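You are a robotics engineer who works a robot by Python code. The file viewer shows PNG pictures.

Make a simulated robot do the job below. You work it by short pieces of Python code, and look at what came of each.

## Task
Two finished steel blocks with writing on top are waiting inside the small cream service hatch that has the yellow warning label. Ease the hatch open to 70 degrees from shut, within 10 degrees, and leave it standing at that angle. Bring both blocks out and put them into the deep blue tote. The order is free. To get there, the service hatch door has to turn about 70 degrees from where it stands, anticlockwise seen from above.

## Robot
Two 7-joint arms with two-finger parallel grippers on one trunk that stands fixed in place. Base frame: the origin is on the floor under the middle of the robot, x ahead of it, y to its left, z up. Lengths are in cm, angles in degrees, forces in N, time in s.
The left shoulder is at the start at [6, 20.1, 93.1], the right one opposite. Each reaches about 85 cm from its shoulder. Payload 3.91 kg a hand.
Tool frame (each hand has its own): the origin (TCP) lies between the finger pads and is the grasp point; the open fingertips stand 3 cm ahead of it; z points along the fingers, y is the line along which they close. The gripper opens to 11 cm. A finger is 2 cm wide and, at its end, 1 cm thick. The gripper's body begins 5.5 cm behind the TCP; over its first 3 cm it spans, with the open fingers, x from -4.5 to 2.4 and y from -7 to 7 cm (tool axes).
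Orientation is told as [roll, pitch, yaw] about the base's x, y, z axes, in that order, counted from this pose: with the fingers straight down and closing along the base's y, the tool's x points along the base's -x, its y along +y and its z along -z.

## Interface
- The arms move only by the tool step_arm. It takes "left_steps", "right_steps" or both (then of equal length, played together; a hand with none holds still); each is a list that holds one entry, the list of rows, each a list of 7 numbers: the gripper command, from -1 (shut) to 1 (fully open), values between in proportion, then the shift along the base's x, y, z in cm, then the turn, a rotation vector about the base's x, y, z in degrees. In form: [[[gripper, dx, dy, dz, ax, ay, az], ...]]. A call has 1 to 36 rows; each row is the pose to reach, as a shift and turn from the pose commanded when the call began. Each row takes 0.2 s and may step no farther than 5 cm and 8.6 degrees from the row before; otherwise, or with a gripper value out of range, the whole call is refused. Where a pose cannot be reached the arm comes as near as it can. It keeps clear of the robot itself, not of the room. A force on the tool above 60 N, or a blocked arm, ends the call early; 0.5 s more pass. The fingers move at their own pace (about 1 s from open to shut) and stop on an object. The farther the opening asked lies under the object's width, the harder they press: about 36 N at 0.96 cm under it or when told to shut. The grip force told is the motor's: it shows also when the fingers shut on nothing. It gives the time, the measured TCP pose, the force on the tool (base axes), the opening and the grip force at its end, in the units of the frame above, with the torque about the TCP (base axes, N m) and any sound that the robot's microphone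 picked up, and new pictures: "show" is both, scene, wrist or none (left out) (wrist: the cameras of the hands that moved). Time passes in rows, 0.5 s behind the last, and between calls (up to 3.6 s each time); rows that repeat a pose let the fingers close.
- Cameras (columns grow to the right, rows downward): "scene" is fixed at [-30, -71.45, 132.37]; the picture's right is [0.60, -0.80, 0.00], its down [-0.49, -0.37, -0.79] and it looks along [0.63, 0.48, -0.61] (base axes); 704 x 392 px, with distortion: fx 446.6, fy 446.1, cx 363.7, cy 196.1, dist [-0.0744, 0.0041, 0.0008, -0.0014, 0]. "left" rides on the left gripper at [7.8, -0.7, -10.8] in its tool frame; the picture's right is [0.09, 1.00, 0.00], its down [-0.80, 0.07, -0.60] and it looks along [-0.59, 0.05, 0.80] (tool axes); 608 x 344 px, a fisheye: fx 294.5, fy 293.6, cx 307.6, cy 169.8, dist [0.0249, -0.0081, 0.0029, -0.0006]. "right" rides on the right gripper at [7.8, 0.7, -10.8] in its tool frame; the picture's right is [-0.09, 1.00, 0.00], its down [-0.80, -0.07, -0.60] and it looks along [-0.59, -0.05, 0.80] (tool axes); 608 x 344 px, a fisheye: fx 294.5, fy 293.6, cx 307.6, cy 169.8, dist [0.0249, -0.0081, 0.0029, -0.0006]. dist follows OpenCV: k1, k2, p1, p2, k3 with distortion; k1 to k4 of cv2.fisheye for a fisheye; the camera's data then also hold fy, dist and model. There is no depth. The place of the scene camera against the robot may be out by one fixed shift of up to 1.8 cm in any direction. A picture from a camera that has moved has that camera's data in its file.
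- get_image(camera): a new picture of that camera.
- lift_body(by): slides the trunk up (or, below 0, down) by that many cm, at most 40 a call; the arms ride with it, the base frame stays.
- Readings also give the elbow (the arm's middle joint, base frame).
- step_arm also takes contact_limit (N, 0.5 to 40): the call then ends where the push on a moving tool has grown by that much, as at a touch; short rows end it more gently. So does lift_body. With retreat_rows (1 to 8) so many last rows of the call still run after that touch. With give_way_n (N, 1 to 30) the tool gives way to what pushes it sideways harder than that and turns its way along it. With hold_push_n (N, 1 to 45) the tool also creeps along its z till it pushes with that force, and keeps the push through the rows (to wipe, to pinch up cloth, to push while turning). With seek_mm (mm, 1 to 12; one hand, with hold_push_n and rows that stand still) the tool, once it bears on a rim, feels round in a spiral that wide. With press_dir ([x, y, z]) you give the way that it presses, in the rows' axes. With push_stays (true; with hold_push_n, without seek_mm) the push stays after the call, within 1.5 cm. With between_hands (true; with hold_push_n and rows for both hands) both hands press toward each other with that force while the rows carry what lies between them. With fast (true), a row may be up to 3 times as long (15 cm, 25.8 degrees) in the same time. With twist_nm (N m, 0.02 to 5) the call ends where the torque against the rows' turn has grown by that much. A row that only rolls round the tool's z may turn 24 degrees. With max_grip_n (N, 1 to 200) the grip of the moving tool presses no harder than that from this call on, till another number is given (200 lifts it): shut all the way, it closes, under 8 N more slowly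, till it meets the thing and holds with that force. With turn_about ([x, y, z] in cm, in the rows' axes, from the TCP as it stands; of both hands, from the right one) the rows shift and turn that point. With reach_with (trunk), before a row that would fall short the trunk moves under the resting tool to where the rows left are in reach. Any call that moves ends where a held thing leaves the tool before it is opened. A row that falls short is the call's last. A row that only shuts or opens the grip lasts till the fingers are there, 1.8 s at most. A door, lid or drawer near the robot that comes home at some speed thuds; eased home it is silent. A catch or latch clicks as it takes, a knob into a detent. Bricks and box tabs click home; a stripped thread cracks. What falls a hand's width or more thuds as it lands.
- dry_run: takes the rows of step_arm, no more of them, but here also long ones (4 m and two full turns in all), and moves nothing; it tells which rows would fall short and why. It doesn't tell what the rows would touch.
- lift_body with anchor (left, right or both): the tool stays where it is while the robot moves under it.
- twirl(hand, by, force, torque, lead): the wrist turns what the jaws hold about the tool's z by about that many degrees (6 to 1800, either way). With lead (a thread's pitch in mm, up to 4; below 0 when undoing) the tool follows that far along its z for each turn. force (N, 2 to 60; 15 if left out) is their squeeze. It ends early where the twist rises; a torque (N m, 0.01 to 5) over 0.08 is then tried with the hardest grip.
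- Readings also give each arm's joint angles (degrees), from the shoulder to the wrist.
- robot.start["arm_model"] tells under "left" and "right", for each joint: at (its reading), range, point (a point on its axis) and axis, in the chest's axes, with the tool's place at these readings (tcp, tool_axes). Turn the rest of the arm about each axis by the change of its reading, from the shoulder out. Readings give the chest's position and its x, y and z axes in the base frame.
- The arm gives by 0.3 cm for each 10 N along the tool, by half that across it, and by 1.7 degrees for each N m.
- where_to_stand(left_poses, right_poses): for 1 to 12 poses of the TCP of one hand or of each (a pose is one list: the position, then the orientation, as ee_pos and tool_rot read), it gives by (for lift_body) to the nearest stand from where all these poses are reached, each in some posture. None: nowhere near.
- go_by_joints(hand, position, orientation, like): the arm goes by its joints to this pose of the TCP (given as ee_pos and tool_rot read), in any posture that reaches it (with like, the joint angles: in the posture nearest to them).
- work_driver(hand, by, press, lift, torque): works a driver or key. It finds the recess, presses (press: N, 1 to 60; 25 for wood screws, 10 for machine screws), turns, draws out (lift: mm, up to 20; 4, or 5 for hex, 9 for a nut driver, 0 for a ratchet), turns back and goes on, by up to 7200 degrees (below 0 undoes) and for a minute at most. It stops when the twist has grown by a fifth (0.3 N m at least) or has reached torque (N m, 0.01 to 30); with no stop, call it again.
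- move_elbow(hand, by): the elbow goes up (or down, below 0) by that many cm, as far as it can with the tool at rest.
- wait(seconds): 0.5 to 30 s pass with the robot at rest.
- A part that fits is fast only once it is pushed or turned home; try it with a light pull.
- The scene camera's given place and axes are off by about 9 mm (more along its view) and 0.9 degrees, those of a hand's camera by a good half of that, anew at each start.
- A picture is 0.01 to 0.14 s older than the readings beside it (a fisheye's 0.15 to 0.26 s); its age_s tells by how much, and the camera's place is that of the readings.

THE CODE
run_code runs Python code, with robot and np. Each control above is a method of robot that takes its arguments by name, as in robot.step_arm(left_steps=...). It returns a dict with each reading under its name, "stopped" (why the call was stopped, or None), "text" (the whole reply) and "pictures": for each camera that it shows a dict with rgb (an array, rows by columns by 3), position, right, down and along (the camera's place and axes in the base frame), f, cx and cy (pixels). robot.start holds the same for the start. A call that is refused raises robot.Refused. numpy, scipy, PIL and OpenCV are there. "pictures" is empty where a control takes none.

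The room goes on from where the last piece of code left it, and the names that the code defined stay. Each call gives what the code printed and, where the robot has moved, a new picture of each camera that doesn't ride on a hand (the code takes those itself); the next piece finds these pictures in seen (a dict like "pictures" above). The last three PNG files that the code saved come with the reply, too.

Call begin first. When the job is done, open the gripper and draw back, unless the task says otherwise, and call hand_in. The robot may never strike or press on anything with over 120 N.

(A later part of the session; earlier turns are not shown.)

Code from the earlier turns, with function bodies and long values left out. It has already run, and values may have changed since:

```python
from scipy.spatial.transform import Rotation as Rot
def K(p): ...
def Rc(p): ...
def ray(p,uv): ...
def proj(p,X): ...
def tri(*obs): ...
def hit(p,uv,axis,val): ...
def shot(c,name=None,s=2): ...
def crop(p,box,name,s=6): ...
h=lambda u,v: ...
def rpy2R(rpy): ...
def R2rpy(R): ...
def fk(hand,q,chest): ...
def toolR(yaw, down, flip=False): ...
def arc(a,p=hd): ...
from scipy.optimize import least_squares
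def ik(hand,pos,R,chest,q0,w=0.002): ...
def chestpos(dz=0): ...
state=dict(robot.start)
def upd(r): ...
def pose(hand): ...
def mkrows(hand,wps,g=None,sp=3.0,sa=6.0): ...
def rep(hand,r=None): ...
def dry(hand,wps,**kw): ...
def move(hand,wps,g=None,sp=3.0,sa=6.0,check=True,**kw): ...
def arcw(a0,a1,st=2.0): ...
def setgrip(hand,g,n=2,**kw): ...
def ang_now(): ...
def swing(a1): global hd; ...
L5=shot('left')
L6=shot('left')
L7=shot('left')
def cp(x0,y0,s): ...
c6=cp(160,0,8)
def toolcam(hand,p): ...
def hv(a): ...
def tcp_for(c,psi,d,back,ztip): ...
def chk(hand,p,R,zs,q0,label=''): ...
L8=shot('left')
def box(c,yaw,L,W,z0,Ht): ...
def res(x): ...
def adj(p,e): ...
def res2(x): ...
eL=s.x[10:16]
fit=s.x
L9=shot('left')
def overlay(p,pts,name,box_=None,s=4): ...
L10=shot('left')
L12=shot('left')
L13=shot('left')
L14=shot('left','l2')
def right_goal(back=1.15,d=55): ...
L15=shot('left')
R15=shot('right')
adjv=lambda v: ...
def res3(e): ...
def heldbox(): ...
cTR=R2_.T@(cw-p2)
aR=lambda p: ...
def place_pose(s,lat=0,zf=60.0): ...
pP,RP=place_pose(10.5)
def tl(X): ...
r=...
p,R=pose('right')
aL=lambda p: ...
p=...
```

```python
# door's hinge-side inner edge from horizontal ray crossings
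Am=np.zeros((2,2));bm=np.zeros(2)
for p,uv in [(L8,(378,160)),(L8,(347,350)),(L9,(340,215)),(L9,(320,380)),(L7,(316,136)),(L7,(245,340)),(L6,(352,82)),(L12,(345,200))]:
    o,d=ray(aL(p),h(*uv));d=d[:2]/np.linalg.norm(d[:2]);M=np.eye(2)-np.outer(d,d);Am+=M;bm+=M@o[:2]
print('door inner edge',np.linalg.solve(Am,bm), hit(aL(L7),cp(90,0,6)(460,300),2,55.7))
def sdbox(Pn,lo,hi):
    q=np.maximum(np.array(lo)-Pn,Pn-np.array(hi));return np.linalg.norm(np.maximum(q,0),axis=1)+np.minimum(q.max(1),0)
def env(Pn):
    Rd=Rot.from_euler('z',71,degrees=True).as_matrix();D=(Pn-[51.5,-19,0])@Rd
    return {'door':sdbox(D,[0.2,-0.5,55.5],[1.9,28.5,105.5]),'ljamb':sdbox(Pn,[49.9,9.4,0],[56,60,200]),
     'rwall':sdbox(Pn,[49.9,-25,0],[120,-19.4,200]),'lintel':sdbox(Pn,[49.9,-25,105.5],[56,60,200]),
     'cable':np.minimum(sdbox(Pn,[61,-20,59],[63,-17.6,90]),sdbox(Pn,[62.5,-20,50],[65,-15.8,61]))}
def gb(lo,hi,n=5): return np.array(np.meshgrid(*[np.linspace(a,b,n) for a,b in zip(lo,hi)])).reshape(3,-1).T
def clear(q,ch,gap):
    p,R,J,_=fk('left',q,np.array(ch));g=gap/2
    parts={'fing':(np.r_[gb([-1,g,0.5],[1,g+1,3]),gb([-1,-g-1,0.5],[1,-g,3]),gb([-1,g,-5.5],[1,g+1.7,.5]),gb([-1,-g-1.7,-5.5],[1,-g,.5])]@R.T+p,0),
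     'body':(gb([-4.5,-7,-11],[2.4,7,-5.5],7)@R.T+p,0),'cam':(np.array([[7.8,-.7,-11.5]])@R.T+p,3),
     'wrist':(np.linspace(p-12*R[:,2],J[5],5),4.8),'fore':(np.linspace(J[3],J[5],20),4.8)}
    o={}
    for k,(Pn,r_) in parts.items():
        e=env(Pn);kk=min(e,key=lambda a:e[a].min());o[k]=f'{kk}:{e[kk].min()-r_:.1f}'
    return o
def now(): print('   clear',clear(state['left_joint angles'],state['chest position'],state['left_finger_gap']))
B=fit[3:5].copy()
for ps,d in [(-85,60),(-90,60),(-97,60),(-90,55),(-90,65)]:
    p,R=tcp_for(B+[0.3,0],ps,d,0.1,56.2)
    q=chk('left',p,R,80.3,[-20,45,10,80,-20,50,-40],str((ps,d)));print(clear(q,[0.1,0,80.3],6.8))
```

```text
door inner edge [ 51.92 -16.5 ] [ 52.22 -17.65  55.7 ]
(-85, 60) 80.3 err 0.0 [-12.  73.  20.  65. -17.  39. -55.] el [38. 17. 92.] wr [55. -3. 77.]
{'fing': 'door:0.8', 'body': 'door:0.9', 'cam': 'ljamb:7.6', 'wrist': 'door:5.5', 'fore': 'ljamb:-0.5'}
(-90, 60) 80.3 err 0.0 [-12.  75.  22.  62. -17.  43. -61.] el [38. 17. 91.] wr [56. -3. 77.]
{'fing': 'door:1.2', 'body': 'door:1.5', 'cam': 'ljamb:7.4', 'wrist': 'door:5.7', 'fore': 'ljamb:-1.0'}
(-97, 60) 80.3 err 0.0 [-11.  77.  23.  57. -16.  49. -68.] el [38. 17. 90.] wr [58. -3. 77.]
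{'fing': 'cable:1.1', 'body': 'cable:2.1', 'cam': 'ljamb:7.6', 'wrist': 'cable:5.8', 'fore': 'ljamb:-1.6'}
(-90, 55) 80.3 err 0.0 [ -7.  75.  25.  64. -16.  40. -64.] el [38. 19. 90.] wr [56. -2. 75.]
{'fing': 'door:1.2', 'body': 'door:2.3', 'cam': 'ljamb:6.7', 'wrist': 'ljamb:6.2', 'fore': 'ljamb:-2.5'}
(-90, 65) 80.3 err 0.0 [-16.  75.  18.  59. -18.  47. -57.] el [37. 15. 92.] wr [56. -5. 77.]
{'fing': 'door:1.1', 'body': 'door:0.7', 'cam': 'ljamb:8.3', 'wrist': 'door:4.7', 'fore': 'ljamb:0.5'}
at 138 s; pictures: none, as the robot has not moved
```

```python
move('right',[([34,-50,100],toolR(-40,55))],sp=2,sa=4)
move('left',[([38,10,94],toolR(-45,50))],g=0.25,sp=2)
r=upd(robot.lift_body(by=-15));rep('left',r);now()
move('left',[([45,2,74],toolR(-50,58))],sp=1.5,sa=3);now()
move('left',[([50,-5,69],toolR(-62,60))],sp=1.2,sa=3,contact_limit=8);now()
L17=shot('left')
```

```text
right t 140.2 pos [33.92, -49.96, 100.02] rot [-0.2, -35.2, -39.7] F [0.0, -0.5, 0.9] M [0.02, -0.02, 0.01] gap 5.52 gf 0.0 
   q [14.5, -15.9, -6.2, 88.5, -29.9, 65.3, 15.6] el [-2.77, -29.13, 111.61] chest [0.05, -0.18, 80.28]
    ["right joints allow a turn about the tool's z of: [170.0, -200.0]"]
left t 141.4 pos [38.02, 9.83, 94.03] rot [0.2, -40.3, -45.5] F [-0.1, -0.1, -0.3] M [-0.02, 0.0, 0.01] gap 6.87 gf 0.0 
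   q [5.3, -10.8, 26.0, 110.6, 5.4, 50.0, -31.3] el [-0.22, 31.22, 111.86] chest [0.07, -0.19, 80.28]
    ["left joints allow a turn about the tool's z of: [150.0, -240.0]"]
left t 143.8 pos [38.0, 10.0, 78.95] rot [0.2, -40.2, -45.5] F [0.1, 0.2, 1.2] M [0.01, 0.03, 0.0] gap 6.87 gf 0.0 
   q [5.5, -10.8, 26.1, 110.7, 5.5, 50.0, -31.4] el [-0.21, 31.35, 96.69] chest [0.01, -0.02, 65.39]
   clear {'fing': 'ljamb:7.1', 'body': 'ljamb:7.2', 'cam': 'ljamb:19.0', 'wrist': 'ljamb:12.8', 'fore': 'ljamb:16.7'}
left t 145.8 pos [45.04, 1.84, 73.9] rot [0.0, -31.9, -49.8] F [-0.6, 0.2, 0.7] M [0.0, 0.0, 0.0] gap 6.87 gf 0.0 
   q [-3.2, 15.4, 32.4, 98.9, -19.6, 49.5, -9.8] el [15.09, 30.68, 96.04] chest [0.05, -0.03, 65.39]
    ["left joints allow a turn about the tool's z of: [190.0, -190.0]"]
   clear {'fing': 'ljamb:3.6', 'body': 'ljamb:1.8', 'cam': 'ljamb:10.9', 'wrist': 'ljamb:4.9', 'fore': 'ljamb:7.4'}
left t 150.1 pos [50.01, -4.83, 68.85] rot [-0.2, -30.0, -61.9] F [-0.1, 0.1, 0.9] M [-0.01, -0.02, 0.01] gap 6.87 gf 0.1 
   q [-8.2, 34.2, 31.9, 86.6, -24.8, 50.3, -17.5] el [24.87, 27.21, 92.54] chest [0.13, 0.02, 65.32]
    ["left joints allow a turn about the tool's z of: [180.0, -240.0]"]
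   clear {'fing': 'door:6.2', 'body': 'ljamb:4.2', 'cam': 'ljamb:4.3', 'wrist': 'ljamb:2.2', 'fore': 'ljamb:2.2'}
at 150 s; pictures: scene, left.png
```

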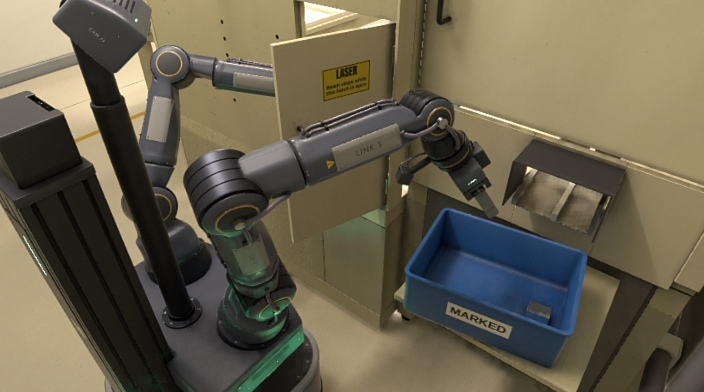

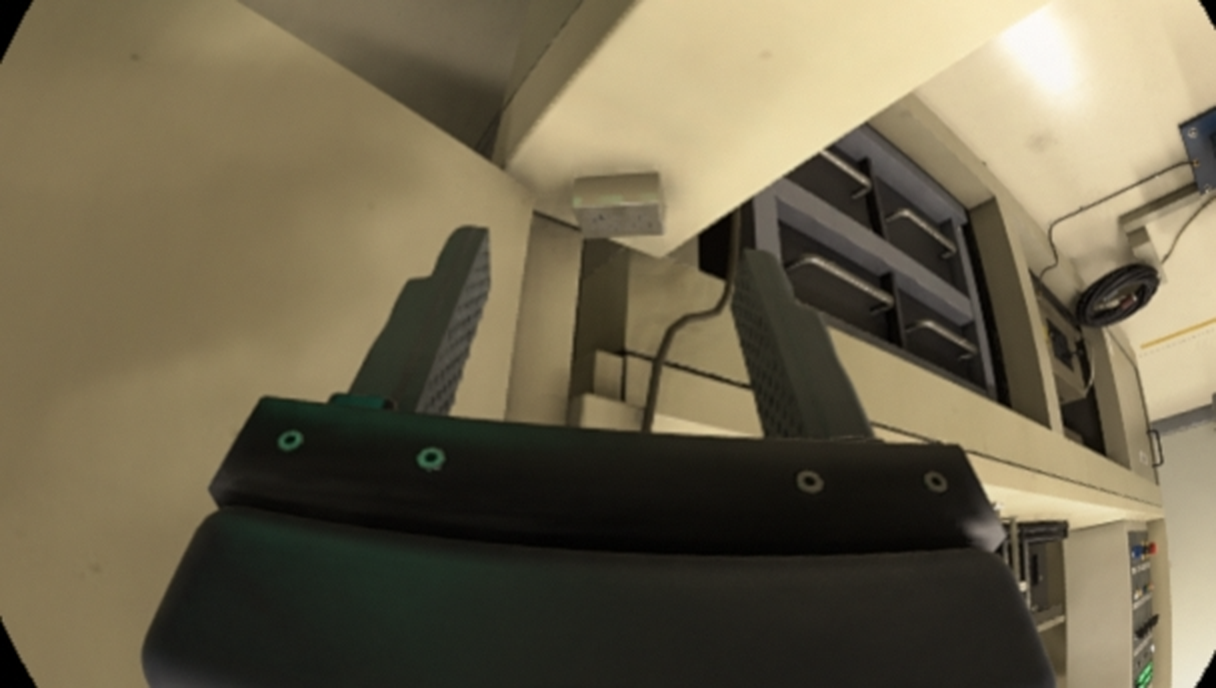

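```python
r=upd(robot.move_elbow(hand='left',by=6));rep('left',r);now()
overlay(aL(L17),list(box(B,fit[5],*fit[6:10]).values())+[[52.2,-17.65,55.7],[51.9,-16.5,55.7],[53.1,-19.7,55.7],[63.9,-16.3,59.2],[62.07,-18.1,60.6]],'a',(220,50,400,220),6)
```

```text
left t 151.5 pos [49.96, -4.88, 68.89] rot [-0.2, -30.0, -61.9] F [0.0, 0.1, -0.6] M [0.02, 0.0, 0.01] gap 6.87 gf 0.0 
   q [-35.0, 30.9, -7.7, 86.5, 4.9, 47.7, -38.3] el [20.11, 20.51, 95.87] chest [0.18, -0.02, 65.1]
    ['left hand out of reach, approached as far as the arm can: row 1']
   clear {'fing': 'door:6.1', 'body': 'ljamb:4.2', 'cam': 'ljamb:4.3', 'wrist': 'ljamb:2.2', 'fore': 'ljamb:2.2'}
at 152 s; pictures: scene, a.png
```

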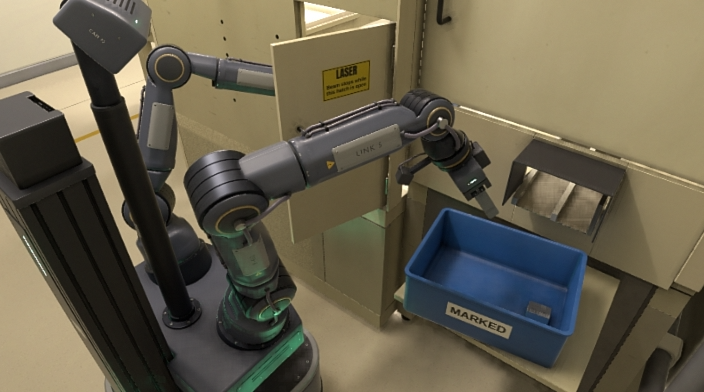

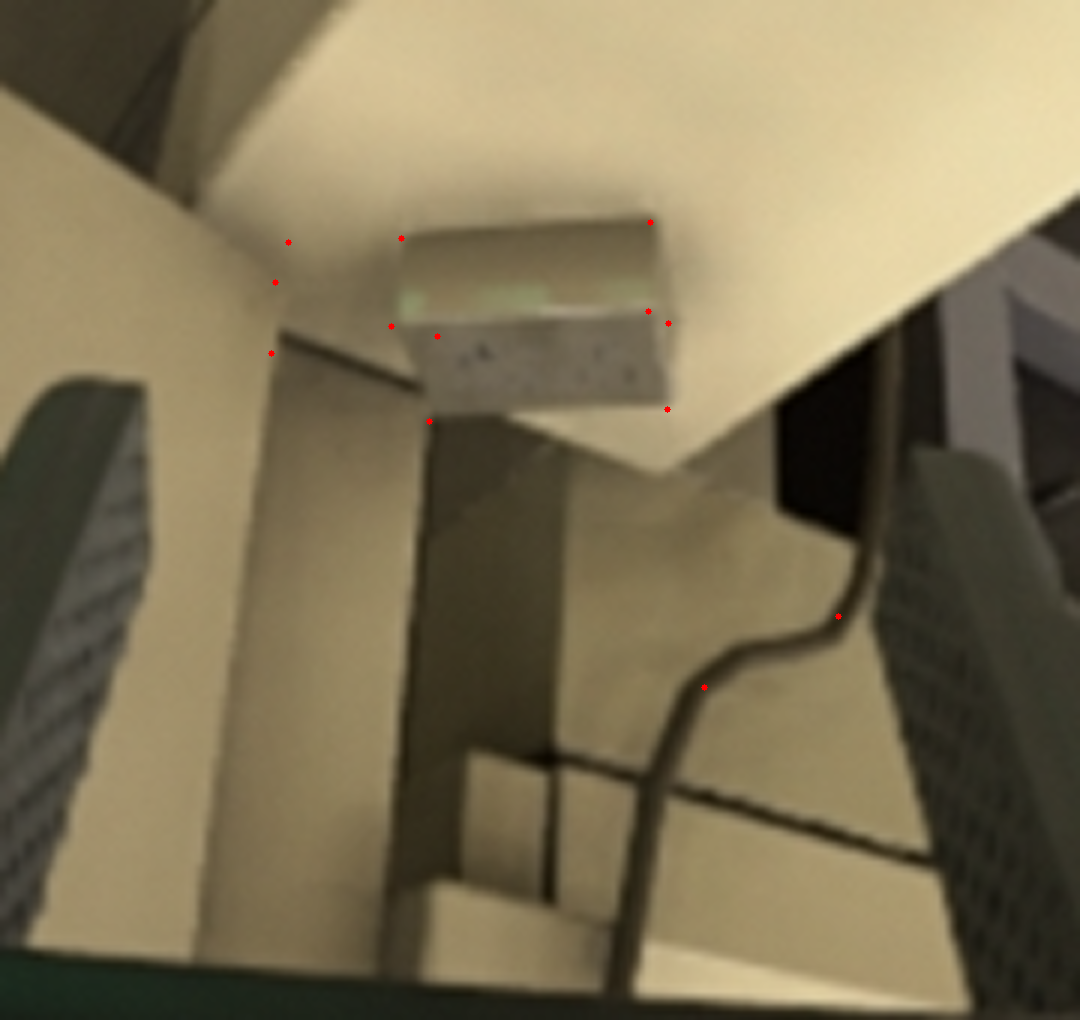

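```python
c17=cp(220,50,6);c7b=cp(90,0,6)
print('ledge1',*tri((aL(L17),c17(470,750)),(aL(L7),c7b(355,850)),(aL(L13),h(523,212))))
print('ledge2',*tri((aL(L17),c17(432,880)),(aL(L7),c7b(255,960))))
def pred(p,R,gap=6.9):
    q,e=ik('left',np.array(p),R,np.array(state['chest position']),np.array(state['left_joint angles']))
    print('pred',q.round(),fk('left',q,np.array(state['chest position']))[2][3].round(),clear(q,state['chest position'],gap))
pB,RB=tcp_for(B+[0.25,0],-90,60,0.1,56.15);print(pB)
pred([53,-10,66],toolR(-75,60));pred(pB+[0,0,4],RB);pred(pB,RB)
move('left',[([53,-10,66],toolR(-75,60))],sp=1.0,sa=2.5,contact_limit=5);now()
pred(pB+[0,0,4],RB)
```

```text
ledge1 [ 58.47 -20.48  62.11] [0.05 0.12 0.07]
ledge2 [ 58.58 -21.84  64.34] [0.05 0.05]
[ 56.37 -13.55  58.75]
pred [-31.  44.  -2.  73.   7.  53. -50.] [26. 17. 92.] {'fing': 'door:2.6', 'body': 'door:2.2', 'cam': 'ljamb:4.5', 'wrist': 'ljamb:4.7', 'fore': 'ljamb:2.7'}
pred [-27.  57.   3.  55.   7.  63. -64.] [31. 14. 87.] {'fing': 'door:1.1', 'body': 'door:1.5', 'cam': 'ljamb:7.4', 'wrist': 'door:5.7', 'fore': 'ljamb:1.9'}
pred [-26.  59.   4.  59.   7.  58. -66.] [32. 14. 86.] {'fing': 'door:1.1', 'body': 'door:1.5', 'cam': 'ljamb:7.4', 'wrist': 'door:5.7', 'fore': 'ljamb:1.6'}
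left t 155.3 pos [52.83, -10.09, 66.24] rot [-0.1, -29.8, -75.0] F [0.0, 0.1, -0.2] M [-0.02, -0.03, -0.01] gap 6.87 gf 0.2 
   q [-30.7, 43.2, -1.2, 73.1, 6.2, 53.0, -49.8] el [25.93, 17.5, 92.23] chest [0.2, -0.02, 65.11]
    ["left joints allow a turn about the tool's z of: [150.0, -250.0]"]
   clear {'fing': 'door:2.6', 'body': 'door:2.2', 'cam': 'ljamb:4.5', 'wrist': 'ljamb:4.7', 'fore': 'ljamb:2.7'}
pred [-27.  57.   4.  55.   6.  63. -64.] [31. 14. 87.] {'fing': 'door:1.2', 'body': 'door:1.5', 'cam': 'ljamb:7.4', 'wrist': 'door:5.7', 'fore': 'ljamb:1.8'}
at 155 s; pictures: scene
```

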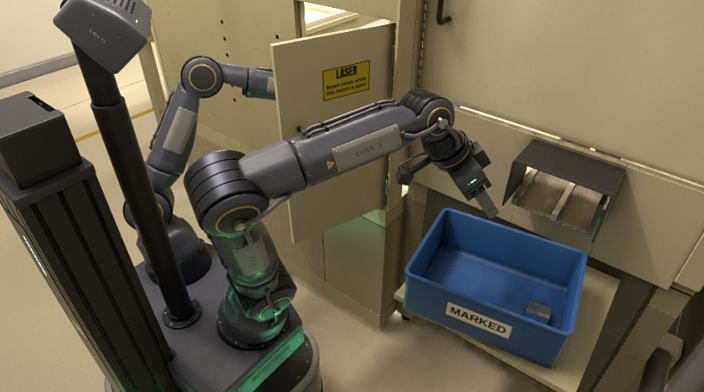

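```python
r=upd(robot.move_elbow(hand='left',by=2));rep('left',r);now()
pB,RB=tcp_for(B+[0.3,0],-90,61,0.1,56.15)
pred(pB+[0,0,4],RB);pred(pB,RB)
move('left',[(pB+[-0.5,1,5],toolR(-86,61)),(pB+[0,0,3.5],RB)],sp=0.7,sa=2,contact_limit=4);now()
L18=shot('left')
overlay(aL(L18),list(box(B,fit[5],*fit[6:10]).values())+[[52.2,-17.65,55.7],[51.9,-16.5,55.7]],'a',(200,40,420,220),5)
```

```text
left t 156.1 pos [52.82, -10.08, 66.25] rot [-0.1, -29.9, -75.0] F [0.8, 0.9, 0.2] M [0.0, -0.03, -0.02] gap 6.87 gf 0.1 
   q [-36.3, 43.6, -11.0, 73.2, 14.8, 53.6, -55.1] el [24.6, 15.72, 93.15] chest [0.09, -0.08, 65.35]
   clear {'fing': 'door:2.6', 'body': 'door:2.2', 'cam': 'ljamb:4.5', 'wrist': 'ljamb:4.7', 'fore': 'ljamb:3.1'}
pred [-31.  58.  -6.  54.  15.  64. -68.] [30. 12. 87.] {'fing': 'door:1.2', 'body': 'door:1.3', 'cam': 'ljamb:7.6', 'wrist': 'door:5.5', 'fore': 'ljamb:3.0'}
pred [-30.  60.  -5.  58.  15.  59. -70.] [31. 12. 86.] {'fing': 'door:1.2', 'body': 'door:1.3', 'cam': 'ljamb:7.6', 'wrist': 'door:5.5', 'fore': 'ljamb:2.8'}
left t 159.2 pos [56.65, -13.43, 62.13] rot [0.2, -29.0, -89.8] F [0.3, 0.0, -0.6] M [0.0, 0.02, 0.01] gap 6.87 gf 0.1 
   q [-30.7, 58.0, -5.4, 54.8, 13.8, 63.4, -67.7] el [30.81, 12.72, 87.31] chest [0.1, -0.08, 65.35]
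    ["left joints allow a turn about the tool's z of: [120.0, -260.0]"]
   clear {'fing': 'cable:1.4', 'body': 'door:1.6', 'cam': 'ljamb:7.4', 'wrist': 'door:5.8', 'fore': 'ljamb:2.7'}
at 159 s; pictures: scene, left.png, a.png
```

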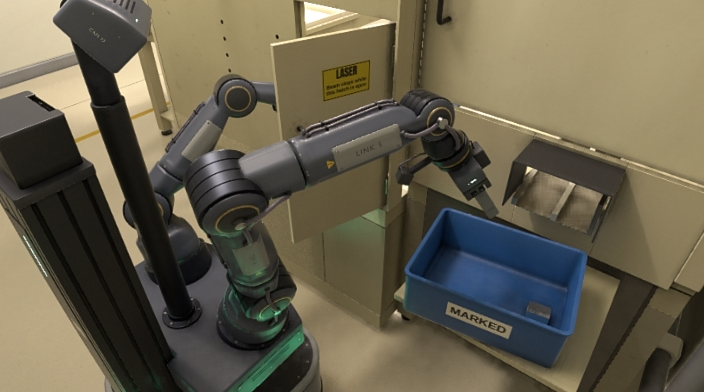

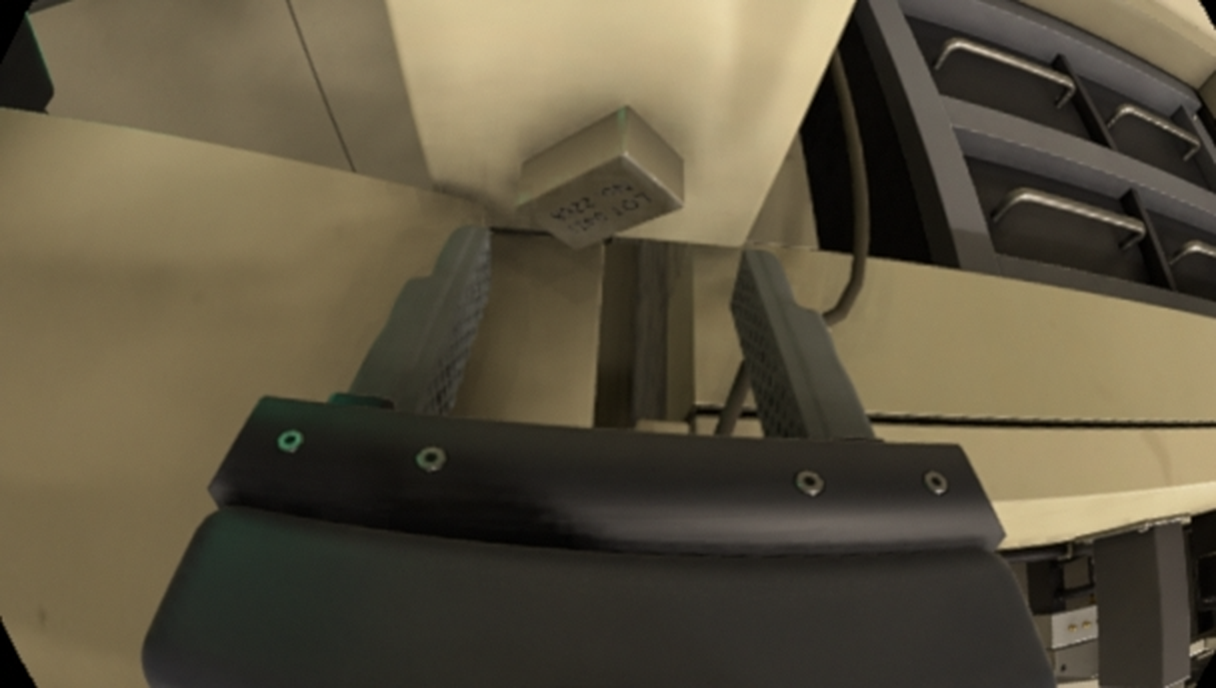

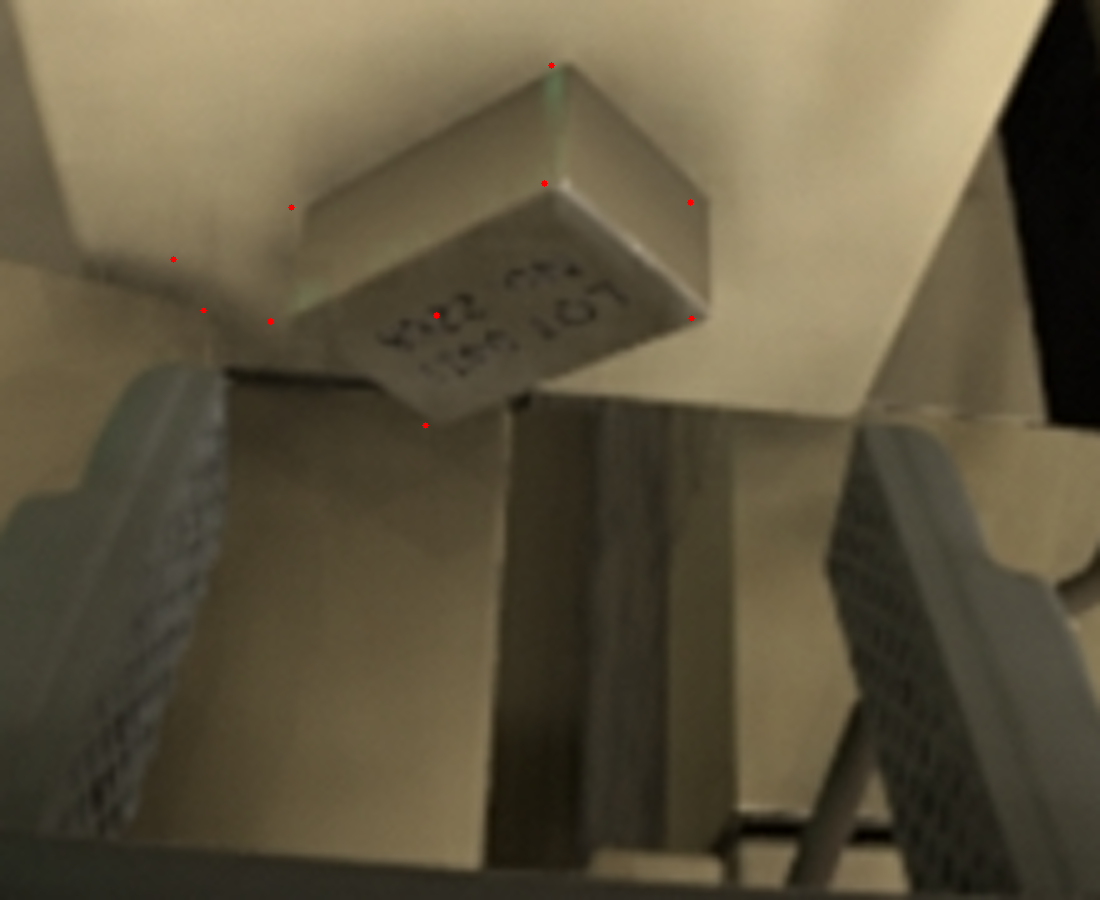

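```python
p,R=pose('left')
r=move('left',[([56.5,-13.6,58.8],RB)],sp=0.3,contact_limit=3);now()
L19=shot('left','g')
if not r['stopped']:
    setgrip('left',-1,4,max_grip_n=15)
L20=shot('left')
```

```text
left t 162.3 pos [56.58, -13.65, 58.96] rot [0.1, -28.9, -90.4] F [0.1, 0.4, -0.6] M [-0.02, 0.01, 0.02] gap 6.87 gf 0.1 
   q [-30.3, 59.7, -5.8, 57.7, 15.1, 59.3, -70.2] el [30.96, 12.24, 86.16] chest [0.16, -0.14, 65.2]
    ["left joints allow a turn about the tool's z of: [120.0, -260.0]"]
   clear {'fing': 'door:1.1', 'body': 'door:1.3', 'cam': 'ljamb:7.7', 'wrist': 'door:5.5', 'fore': 'ljamb:2.9'}
left t 164.2 pos [56.63, -13.65, 58.99] rot [-0.3, -29.4, -90.2] F [-0.4, -0.9, 0.9] M [0.02, 0.05, 0.04] gap 5.25 gf 12.4 
   q [-29.9, 59.8, -5.5, 57.3, 15.3, 59.8, -70.3] el [31.46, 12.28, 86.19] chest [0.16, -0.14, 65.21]
    ["left joints allow a turn about the tool's z of: [120.0, -260.0]"]
at 164 s; pictures: scene, g.png, left.png
```

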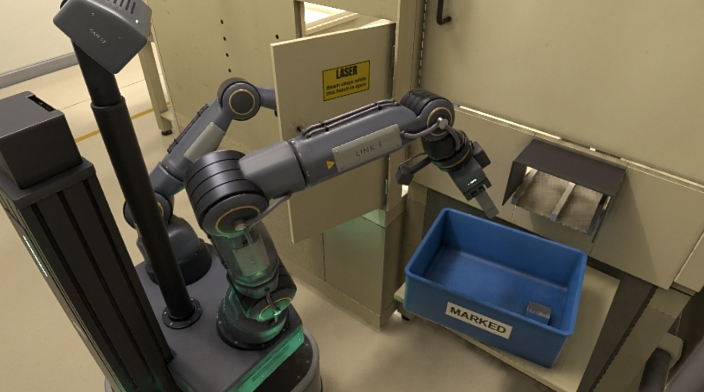

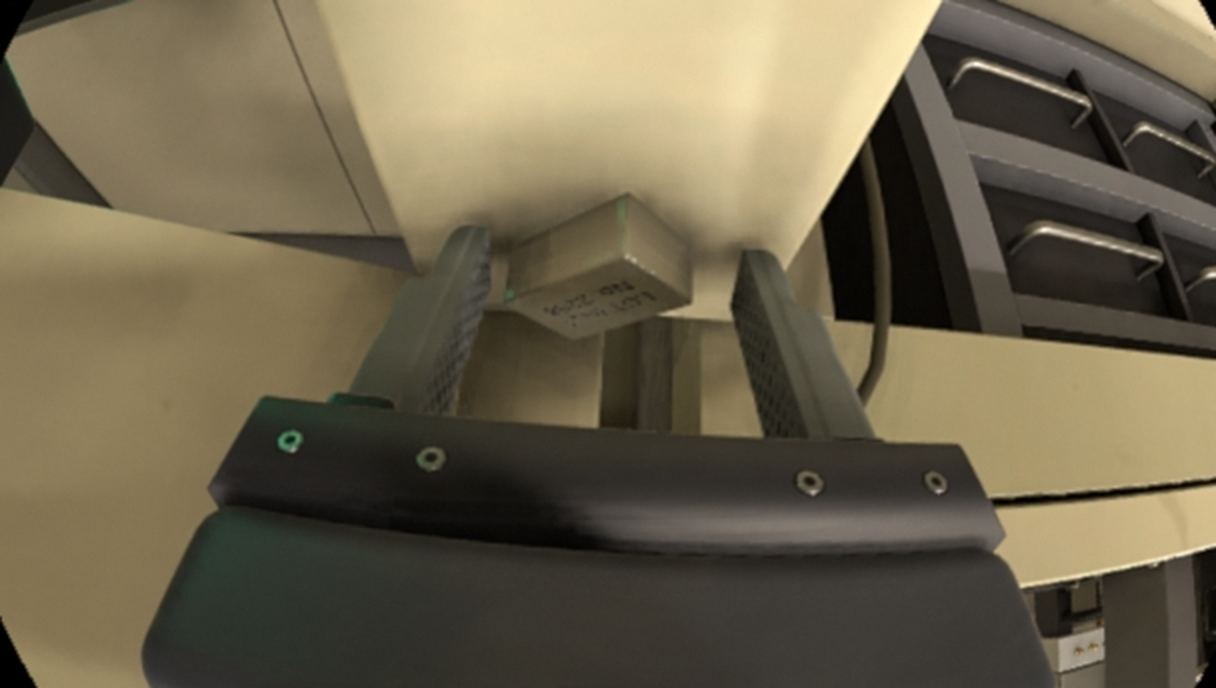

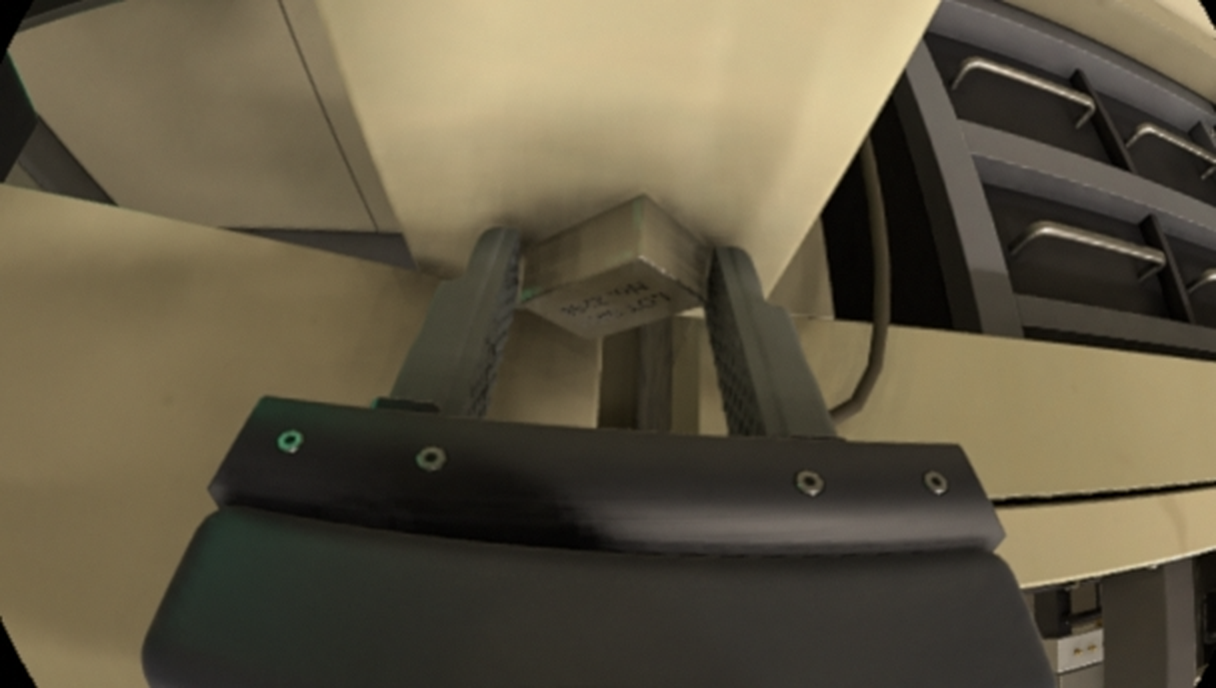

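```python
pgB,RgB=pose('left');cB=np.array([56.6,-15.1,56.45]);cTB=RgB.T@(cB-pgB)
def heldpose(c,turn,dz):
    R=Rot.from_euler('z',turn,degrees=True).as_matrix()@RgB;return np.r_[c,56.45+dz]-R@cTB,R
path=[heldpose([56.5,-14.5],0,0.45),heldpose([56.3,-12.5],15,0.45),heldpose([56.3,-10.5],35,0.45),heldpose([56.3,-8.5],60,0.45),heldpose([56.3,-6.5],93,0.45)]
q=np.array(state['left_joint angles']);ch=np.array(state['chest position'])
for p,R in path:
    q,e=ik('left',p,R,ch,q);print(q.round(),clear(q,ch,5.3))
move('left',[(pgB+[0,0,0.45],None)],sp=0.2,contact_limit=8)
move('left',path[:3],sp=0.6,sa=2.5,contact_limit=5);now()
L21=shot('left')
```

```text
[-30.  59.  -6.  58.  15.  60. -71.] {'fing': 'door:2.0', 'body': 'door:2.0', 'cam': 'ljamb:7.0', 'wrist': 'door:6.2', 'fore': 'ljamb:2.2'}
[-33.  53. -11.  69.  17.  49. -60.] {'fing': 'door:3.0', 'body': 'door:2.2', 'cam': 'ljamb:5.6', 'wrist': 'ljamb:5.9', 'fore': 'ljamb:2.6'}
[-41.  49. -20.  79.  19.  38. -42.] {'fing': 'door:4.2', 'body': 'door:2.2', 'cam': 'ljamb:6.1', 'wrist': 'ljamb:5.6', 'fore': 'ljamb:4.4'}
[-55.  51. -37.  85.  21.  32. -16.] {'fing': 'door:5.4', 'body': 'door:2.8', 'cam': 'door:8.7', 'wrist': 'door:6.3', 'fore': 'door:7.2'}
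[-69.  63. -57.  83.  23.  39.  21.] {'fing': 'door:5.6', 'body': 'door:1.7', 'cam': 'door:2.8', 'wrist': 'door:2.5', 'fore': 'door:0.1'}
left t 165.2 pos [56.56, -13.66, 59.16] rot [-0.3, -29.4, -90.2] F [0.2, 0.0, -1.5] M [0.06, 0.03, 0.01] gap 5.25 gf 12.8 
   q [-30.1, 59.5, -5.5, 57.3, 15.2, 60.0, -70.1] el [31.23, 12.47, 86.25] chest [0.17, -0.15, 65.2]
    ["left joints allow a turn about the tool's z of: [120.0, -260.0]"]
left t 169.1 pos [55.52, -9.31, 59.57] rot [0.1, -29.4, -55.5] F [0.0, 0.5, -1.7] M [0.03, 0.05, 0.0] gap 5.25 gf 12.7 
   q [-40.4, 48.7, -18.8, 79.4, 16.3, 37.7, -40.1] el [25.08, 12.58, 92.13] chest [0.15, -0.14, 65.21]
    ["left joints allow a turn about the tool's z of: [180.0, -240.0]"]
   clear {'fing': 'door:4.2', 'body': 'door:2.1', 'cam': 'ljamb:6.2', 'wrist': 'ljamb:5.7', 'fore': 'ljamb:4.6'}
at 169 s; pictures: scene, left.png
```

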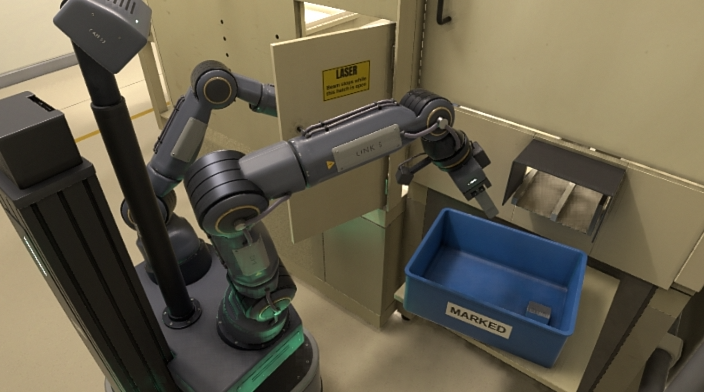

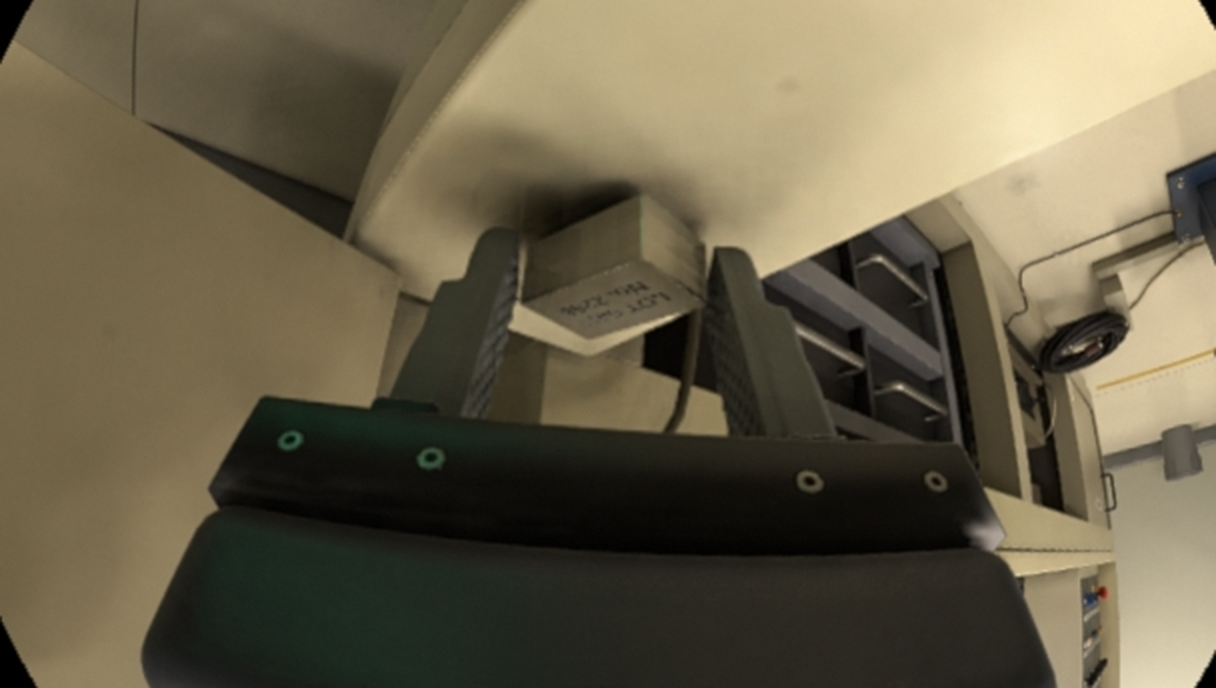

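```python
r=upd(robot.move_elbow(hand='left',by=-1.5));rep('left',r);now()
path2=[heldpose([56.3,-8.5],55,0.45),heldpose([56.3,-7],75,0.45),heldpose([56.3,-6],95,0.45)]
q=np.array(state['left_joint angles']);ch=np.array(state['chest position'])
for p,R in path2:
    q,e=ik('left',p,R,ch,q);print(q.round(),fk('left',q,ch)[2][3].round(),clear(q,ch,5.3))
```

```text
left t 170.1 pos [55.53, -9.3, 59.54] rot [0.3, -29.3, -55.4] F [0.3, -0.3, -3.4] M [0.05, 0.05, 0.02] gap 5.25 gf 13.3 
   q [-28.0, 47.3, 1.6, 79.3, -8.4, 37.1, -23.5] el [27.93, 16.93, 90.52] chest [0.16, -0.13, 65.23]
   clear {'fing': 'door:4.2', 'body': 'door:2.1', 'cam': 'ljamb:6.2', 'wrist': 'ljamb:5.7', 'fore': 'ljamb:3.5'}
[-39.  46. -13.  85.  -8.  31.  -1.] [25. 14. 93.] {'fing': 'door:5.5', 'body': 'door:3.0', 'cam': 'ljamb:8.7', 'wrist': 'ljamb:6.7', 'fore': 'ljamb:6.0'}
[-52.  49. -28.  86.  -8.  31.  22.] [22.  9. 93.] {'fing': 'door:6.4', 'body': 'door:3.5', 'cam': 'door:6.5', 'wrist': 'door:5.6', 'fore': 'door:5.6'}
[-61.  55. -39.  83.  -6.  38.  43.] [19.  4. 92.] {'fing': 'door:6.0', 'body': 'door:2.0', 'cam': 'door:2.8', 'wrist': 'door:2.6', 'fore': 'door:2.6'}
at 170 s; pictures: scene
```

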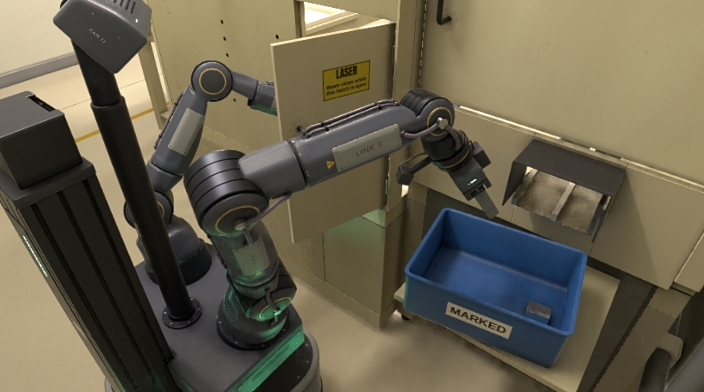

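```python
move('left',path2[:1],sp=0.6,sa=2.5,contact_limit=5);now()
r=upd(robot.move_elbow(hand='left',by=-2));rep('left',r);now()
move('left',path2[1:2],sp=0.6,sa=2.5,contact_limit=5);now()
pred(*path2[2],5.3)
L22=shot('left')
```

```text
left t 172.1 pos [55.07, -7.61, 59.63] rot [-0.6, -29.2, -35.3] F [-0.1, 0.5, -2.0] M [-0.01, 0.03, 0.01] gap 5.25 gf 13.0 
   q [-38.8, 45.3, -12.0, 85.1, -9.1, 31.4, -0.8] el [24.9, 14.18, 93.07] chest [0.15, -0.14, 65.23]
    ["left joints allow a turn about the tool's z of: [200.0, -220.0]"]
   clear {'fing': 'door:5.5', 'body': 'door:3.0', 'cam': 'ljamb:8.7', 'wrist': 'ljamb:6.6', 'fore': 'ljamb:5.9'}
left t 173.1 pos [55.1, -7.6, 59.65] rot [-0.6, -29.2, -35.3] F [-0.5, -0.4, -1.9] M [0.02, 0.03, 0.05] gap 5.25 gf 12.7 
   q [-24.8, 45.1, 9.5, 85.0, -35.2, 35.5, 17.3] el [27.92, 18.91, 91.25] chest [0.04, -0.12, 65.24]
   clear {'fing': 'door:5.6', 'body': 'door:3.0', 'cam': 'ljamb:8.6', 'wrist': 'ljamb:6.6', 'fore': 'ljamb:5.0'}
left t 175.6 pos [54.92, -6.66, 59.45] rot [-0.3, -29.4, -14.9] F [0.0, 0.1, -2.5] M [0.01, 0.01, -0.03] gap 5.25 gf 12.8 
   q [-37.3, 45.3, -4.5, 86.4, -37.7, 36.0, 43.1] el [24.99, 14.66, 92.77] chest [0.03, -0.14, 65.23]
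    ["left joints allow a turn about the tool's z of: [230.0, -200.0]"]
   clear {'fing': 'door:6.2', 'body': 'door:3.3', 'cam': 'door:6.3', 'wrist': 'door:5.4', 'fore': 'door:5.4'}
pred [-45.  49. -13.  83. -37.  43.  63.] [24. 11. 92.] {'fing': 'door:6.0', 'body': 'door:2.0', 'cam': 'door:2.8', 'wrist': 'door:2.6', 'fore': 'door:2.6'}
at 176 s; pictures: scene, left.png
```

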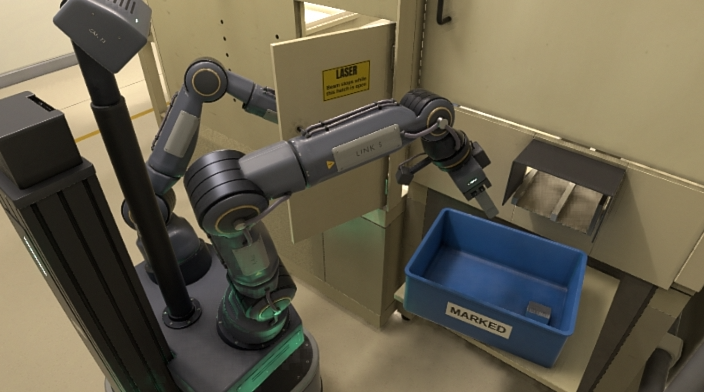

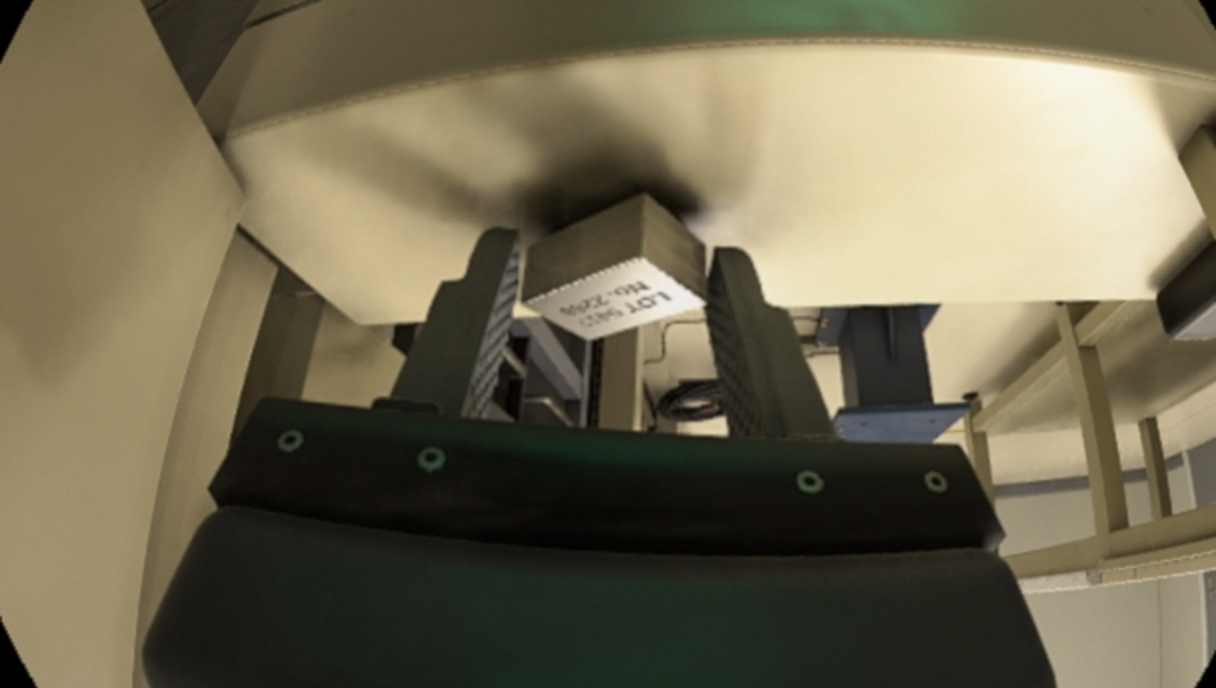

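```python
move('left',[heldpose([56.3,-6],94,0.45)],sp=0.6,sa=2.5,contact_limit=5);now()
p,R=pose('left')
move('left',[(p+[0,0,-1.0],None)],sp=0.12,contact_limit=3)
setgrip('left',0.3,3,max_grip_n=200)
p,R=pose('left')
move('left',[(p+[0,0,4],None),([52,-3,68],toolR(0,60))],sp=0.8,contact_limit=5);now()
L23=shot('left')
crop(L22,(540,90,608,200),'a',8)
```

```text
left t 177.6 pos [54.95, -6.11, 59.33] rot [-0.3, -29.1, 3.7] F [0.3, -0.7, -2.3] M [0.04, 0.01, -0.04] gap 5.25 gf 11.7 
   q [-45.4, 48.6, -13.1, 83.3, -36.7, 42.7, 62.2] el [23.62, 10.84, 92.4] chest [0.03, -0.15, 65.23]
    ["left joints allow a turn about the tool's z of: [250.0, -170.0]"]
   clear {'fing': 'door:5.9', 'body': 'door:2.0', 'cam': 'door:2.9', 'wrist': 'door:2.7', 'fore': 'door:2.7'}
left t 179.4 pos [54.83, -6.05, 59.0] rot [-0.4, -29.2, 3.7] F [-0.2, -0.2, 0.2] M [-0.07, 0.0, 0.01] gap 5.25 gf 12.7 
   q [-45.3, 48.8, -13.3, 83.7, -36.9, 41.9, 62.4] el [23.91, 10.81, 92.41] chest [0.02, -0.15, 65.23]
   STOPPED stopped in row 6 (left hand): the force on the tool changed by as much as was asked; the commanded pose now lies on the row's line, as far along as the tool got
    ["left joints allow a turn about the tool's z of: [250.0, -170.0]", "stopped in row 6 (left hand): the force on the tool changed by as much as was asked; the commanded pose now lies on the row's line, as far along as the tool got"]
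left t 180.6 pos [54.83, -6.03, 59.02] rot [-0.2, -29.1, 3.6] F [0.1, -0.3, 0.0] M [0.0, 0.0, 0.01] gap 7.11 gf 0.0 
   q [-45.3, 48.8, -13.3, 83.7, -36.9, 42.0, 62.4] el [23.91, 10.81, 92.41] chest [0.02, -0.14, 65.23]
    ["left joints allow a turn about the tool's z of: [250.0, -170.0]"]
left t 185.3 pos [51.99, -3.05, 68.0] rot [-0.1, -30.2, 0.0] F [-0.6, -0.3, 0.4] M [0.02, 0.01, -0.04] gap 7.11 gf 0.1 
   q [-46.4, 35.1, -11.2, 87.3, -35.8, 49.6, 54.2] el [19.45, 15.98, 96.08] chest [0.01, -0.13, 65.23]
    ["left joints allow a turn about the tool's z of: [240.0, -180.0]"]
   clear {'fing': 'ljamb:7.1', 'body': 'door:4.3', 'cam': 'door:5.6', 'wrist': 'door:5.2', 'fore': 'door:5.2'}
at 185 s; pictures: scene, left.png, a.png
```

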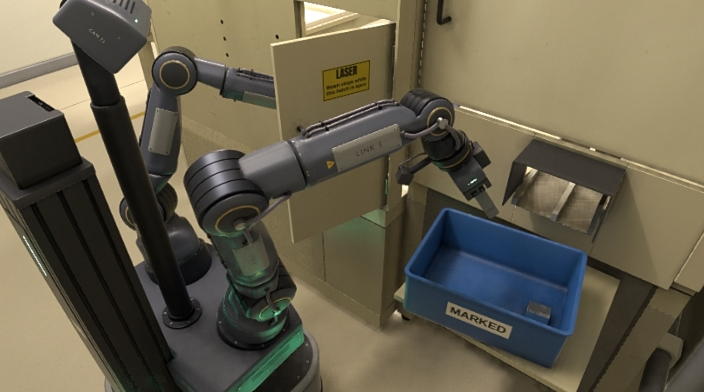

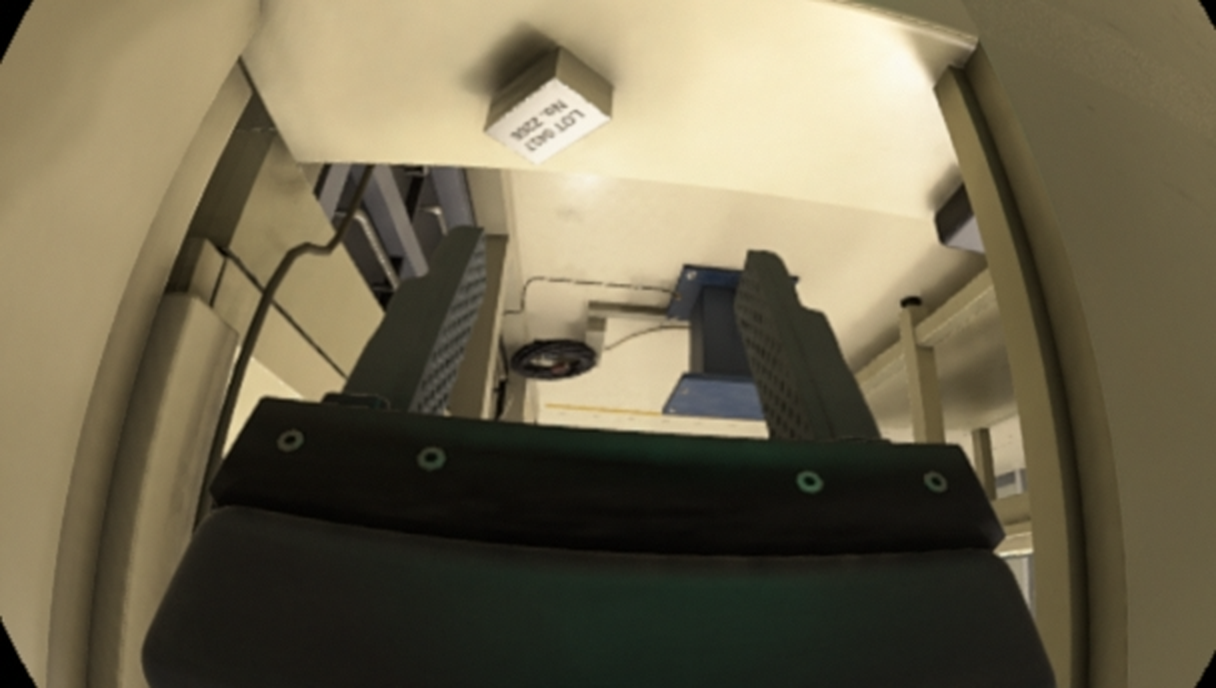

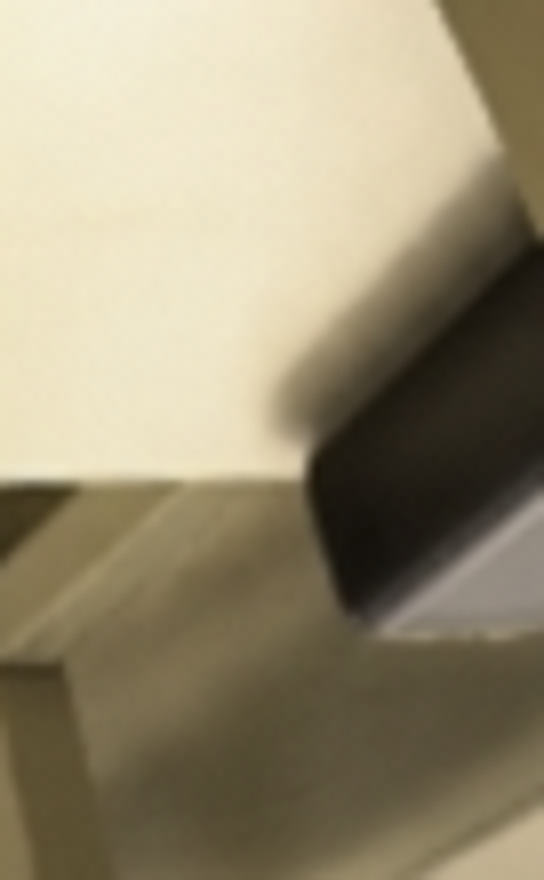

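```python
def fitbox(obs,x0):
    def f(x):
        b=box(x[:2],x[2],4.26,2.9,55.5,1.88);return np.concatenate([proj(p,b[i])[0]-uv for p,i,uv in obs])
    s=least_squares(f,x0);print('box',s.x,'res',s.fun.round(1));return s.x
obs=[(aL(L23),(-1,-1,1),h(555,78)),(aL(L23),(-1,1,1),h(611,118)),(aL(L23),(1,1,1),h(537,165)),(aL(L23),(1,-1,1),h(484,130)),(aL(L23),(-1,-1,0),h(560,47)),(aL(L23),(-1,1,0),h(613,86))]
xb=fitbox(obs,[56.3,-6,-44])
pA,RA=tcp_for(xb[:2],xb[2],45,1.0,55.5+0.9)
pred([52,-4,66],toolR(-25,52));pred(pA+[0,0,3],RA,5.5)
move('left',[([52,-4,66],toolR(-25,52)),(pA+[0,0,3.0],RA)],g=0,sp=1.0,sa=3,contact_limit=5);now()
L24=shot('left')
overlay(aL(L24),list(box(xb[:2],xb[2],*fit[6:10]).values()),'a',(220,30,400,160),7)
```

```text
box [ 56.32  -5.88 -42.96] res [-0.1 -0.4 -0.4  0.6  0.3 -0.1 -0.   0.5  0.3 -0.8 -0.   0.4]
pred [-36.  31.  -3.  97. -39.  29.  34.] [20. 20. 96.] {'fing': 'ljamb:7.0', 'body': 'ljamb:4.3', 'cam': 'door:10.1', 'wrist': 'ljamb:6.5', 'fore': 'ljamb:7.5'}
pred [-12.  36.  16. 101. -45.  14.  15.] [25. 26. 92.] {'fing': 'ljamb:6.8', 'body': 'ljamb:1.6', 'cam': 'ljamb:4.7', 'wrist': 'ljamb:2.0', 'fore': 'ljamb:2.5'}
left t 189.5 pos [53.87, -3.65, 61.54] rot [-0.2, -45.0, -42.4] F [0.4, 0.8, -0.8] M [0.01, -0.02, 0.06] gap 5.54 gf 0.1 
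   q [-15.5, 35.1, 11.8, 101.5, -38.0, 12.1, 9.8] el [25.13, 24.82, 92.91] chest [0.02, -0.12, 65.23]
    ["left joints allow a turn about the tool's z of: [210.0, -260.0]"]
   clear {'fing': 'ljamb:6.7', 'body': 'ljamb:1.5', 'cam': 'ljamb:5.0', 'wrist': 'ljamb:2.2', 'fore': 'ljamb:2.8'}
at 189 s; pictures: scene, left.png, a.png
```

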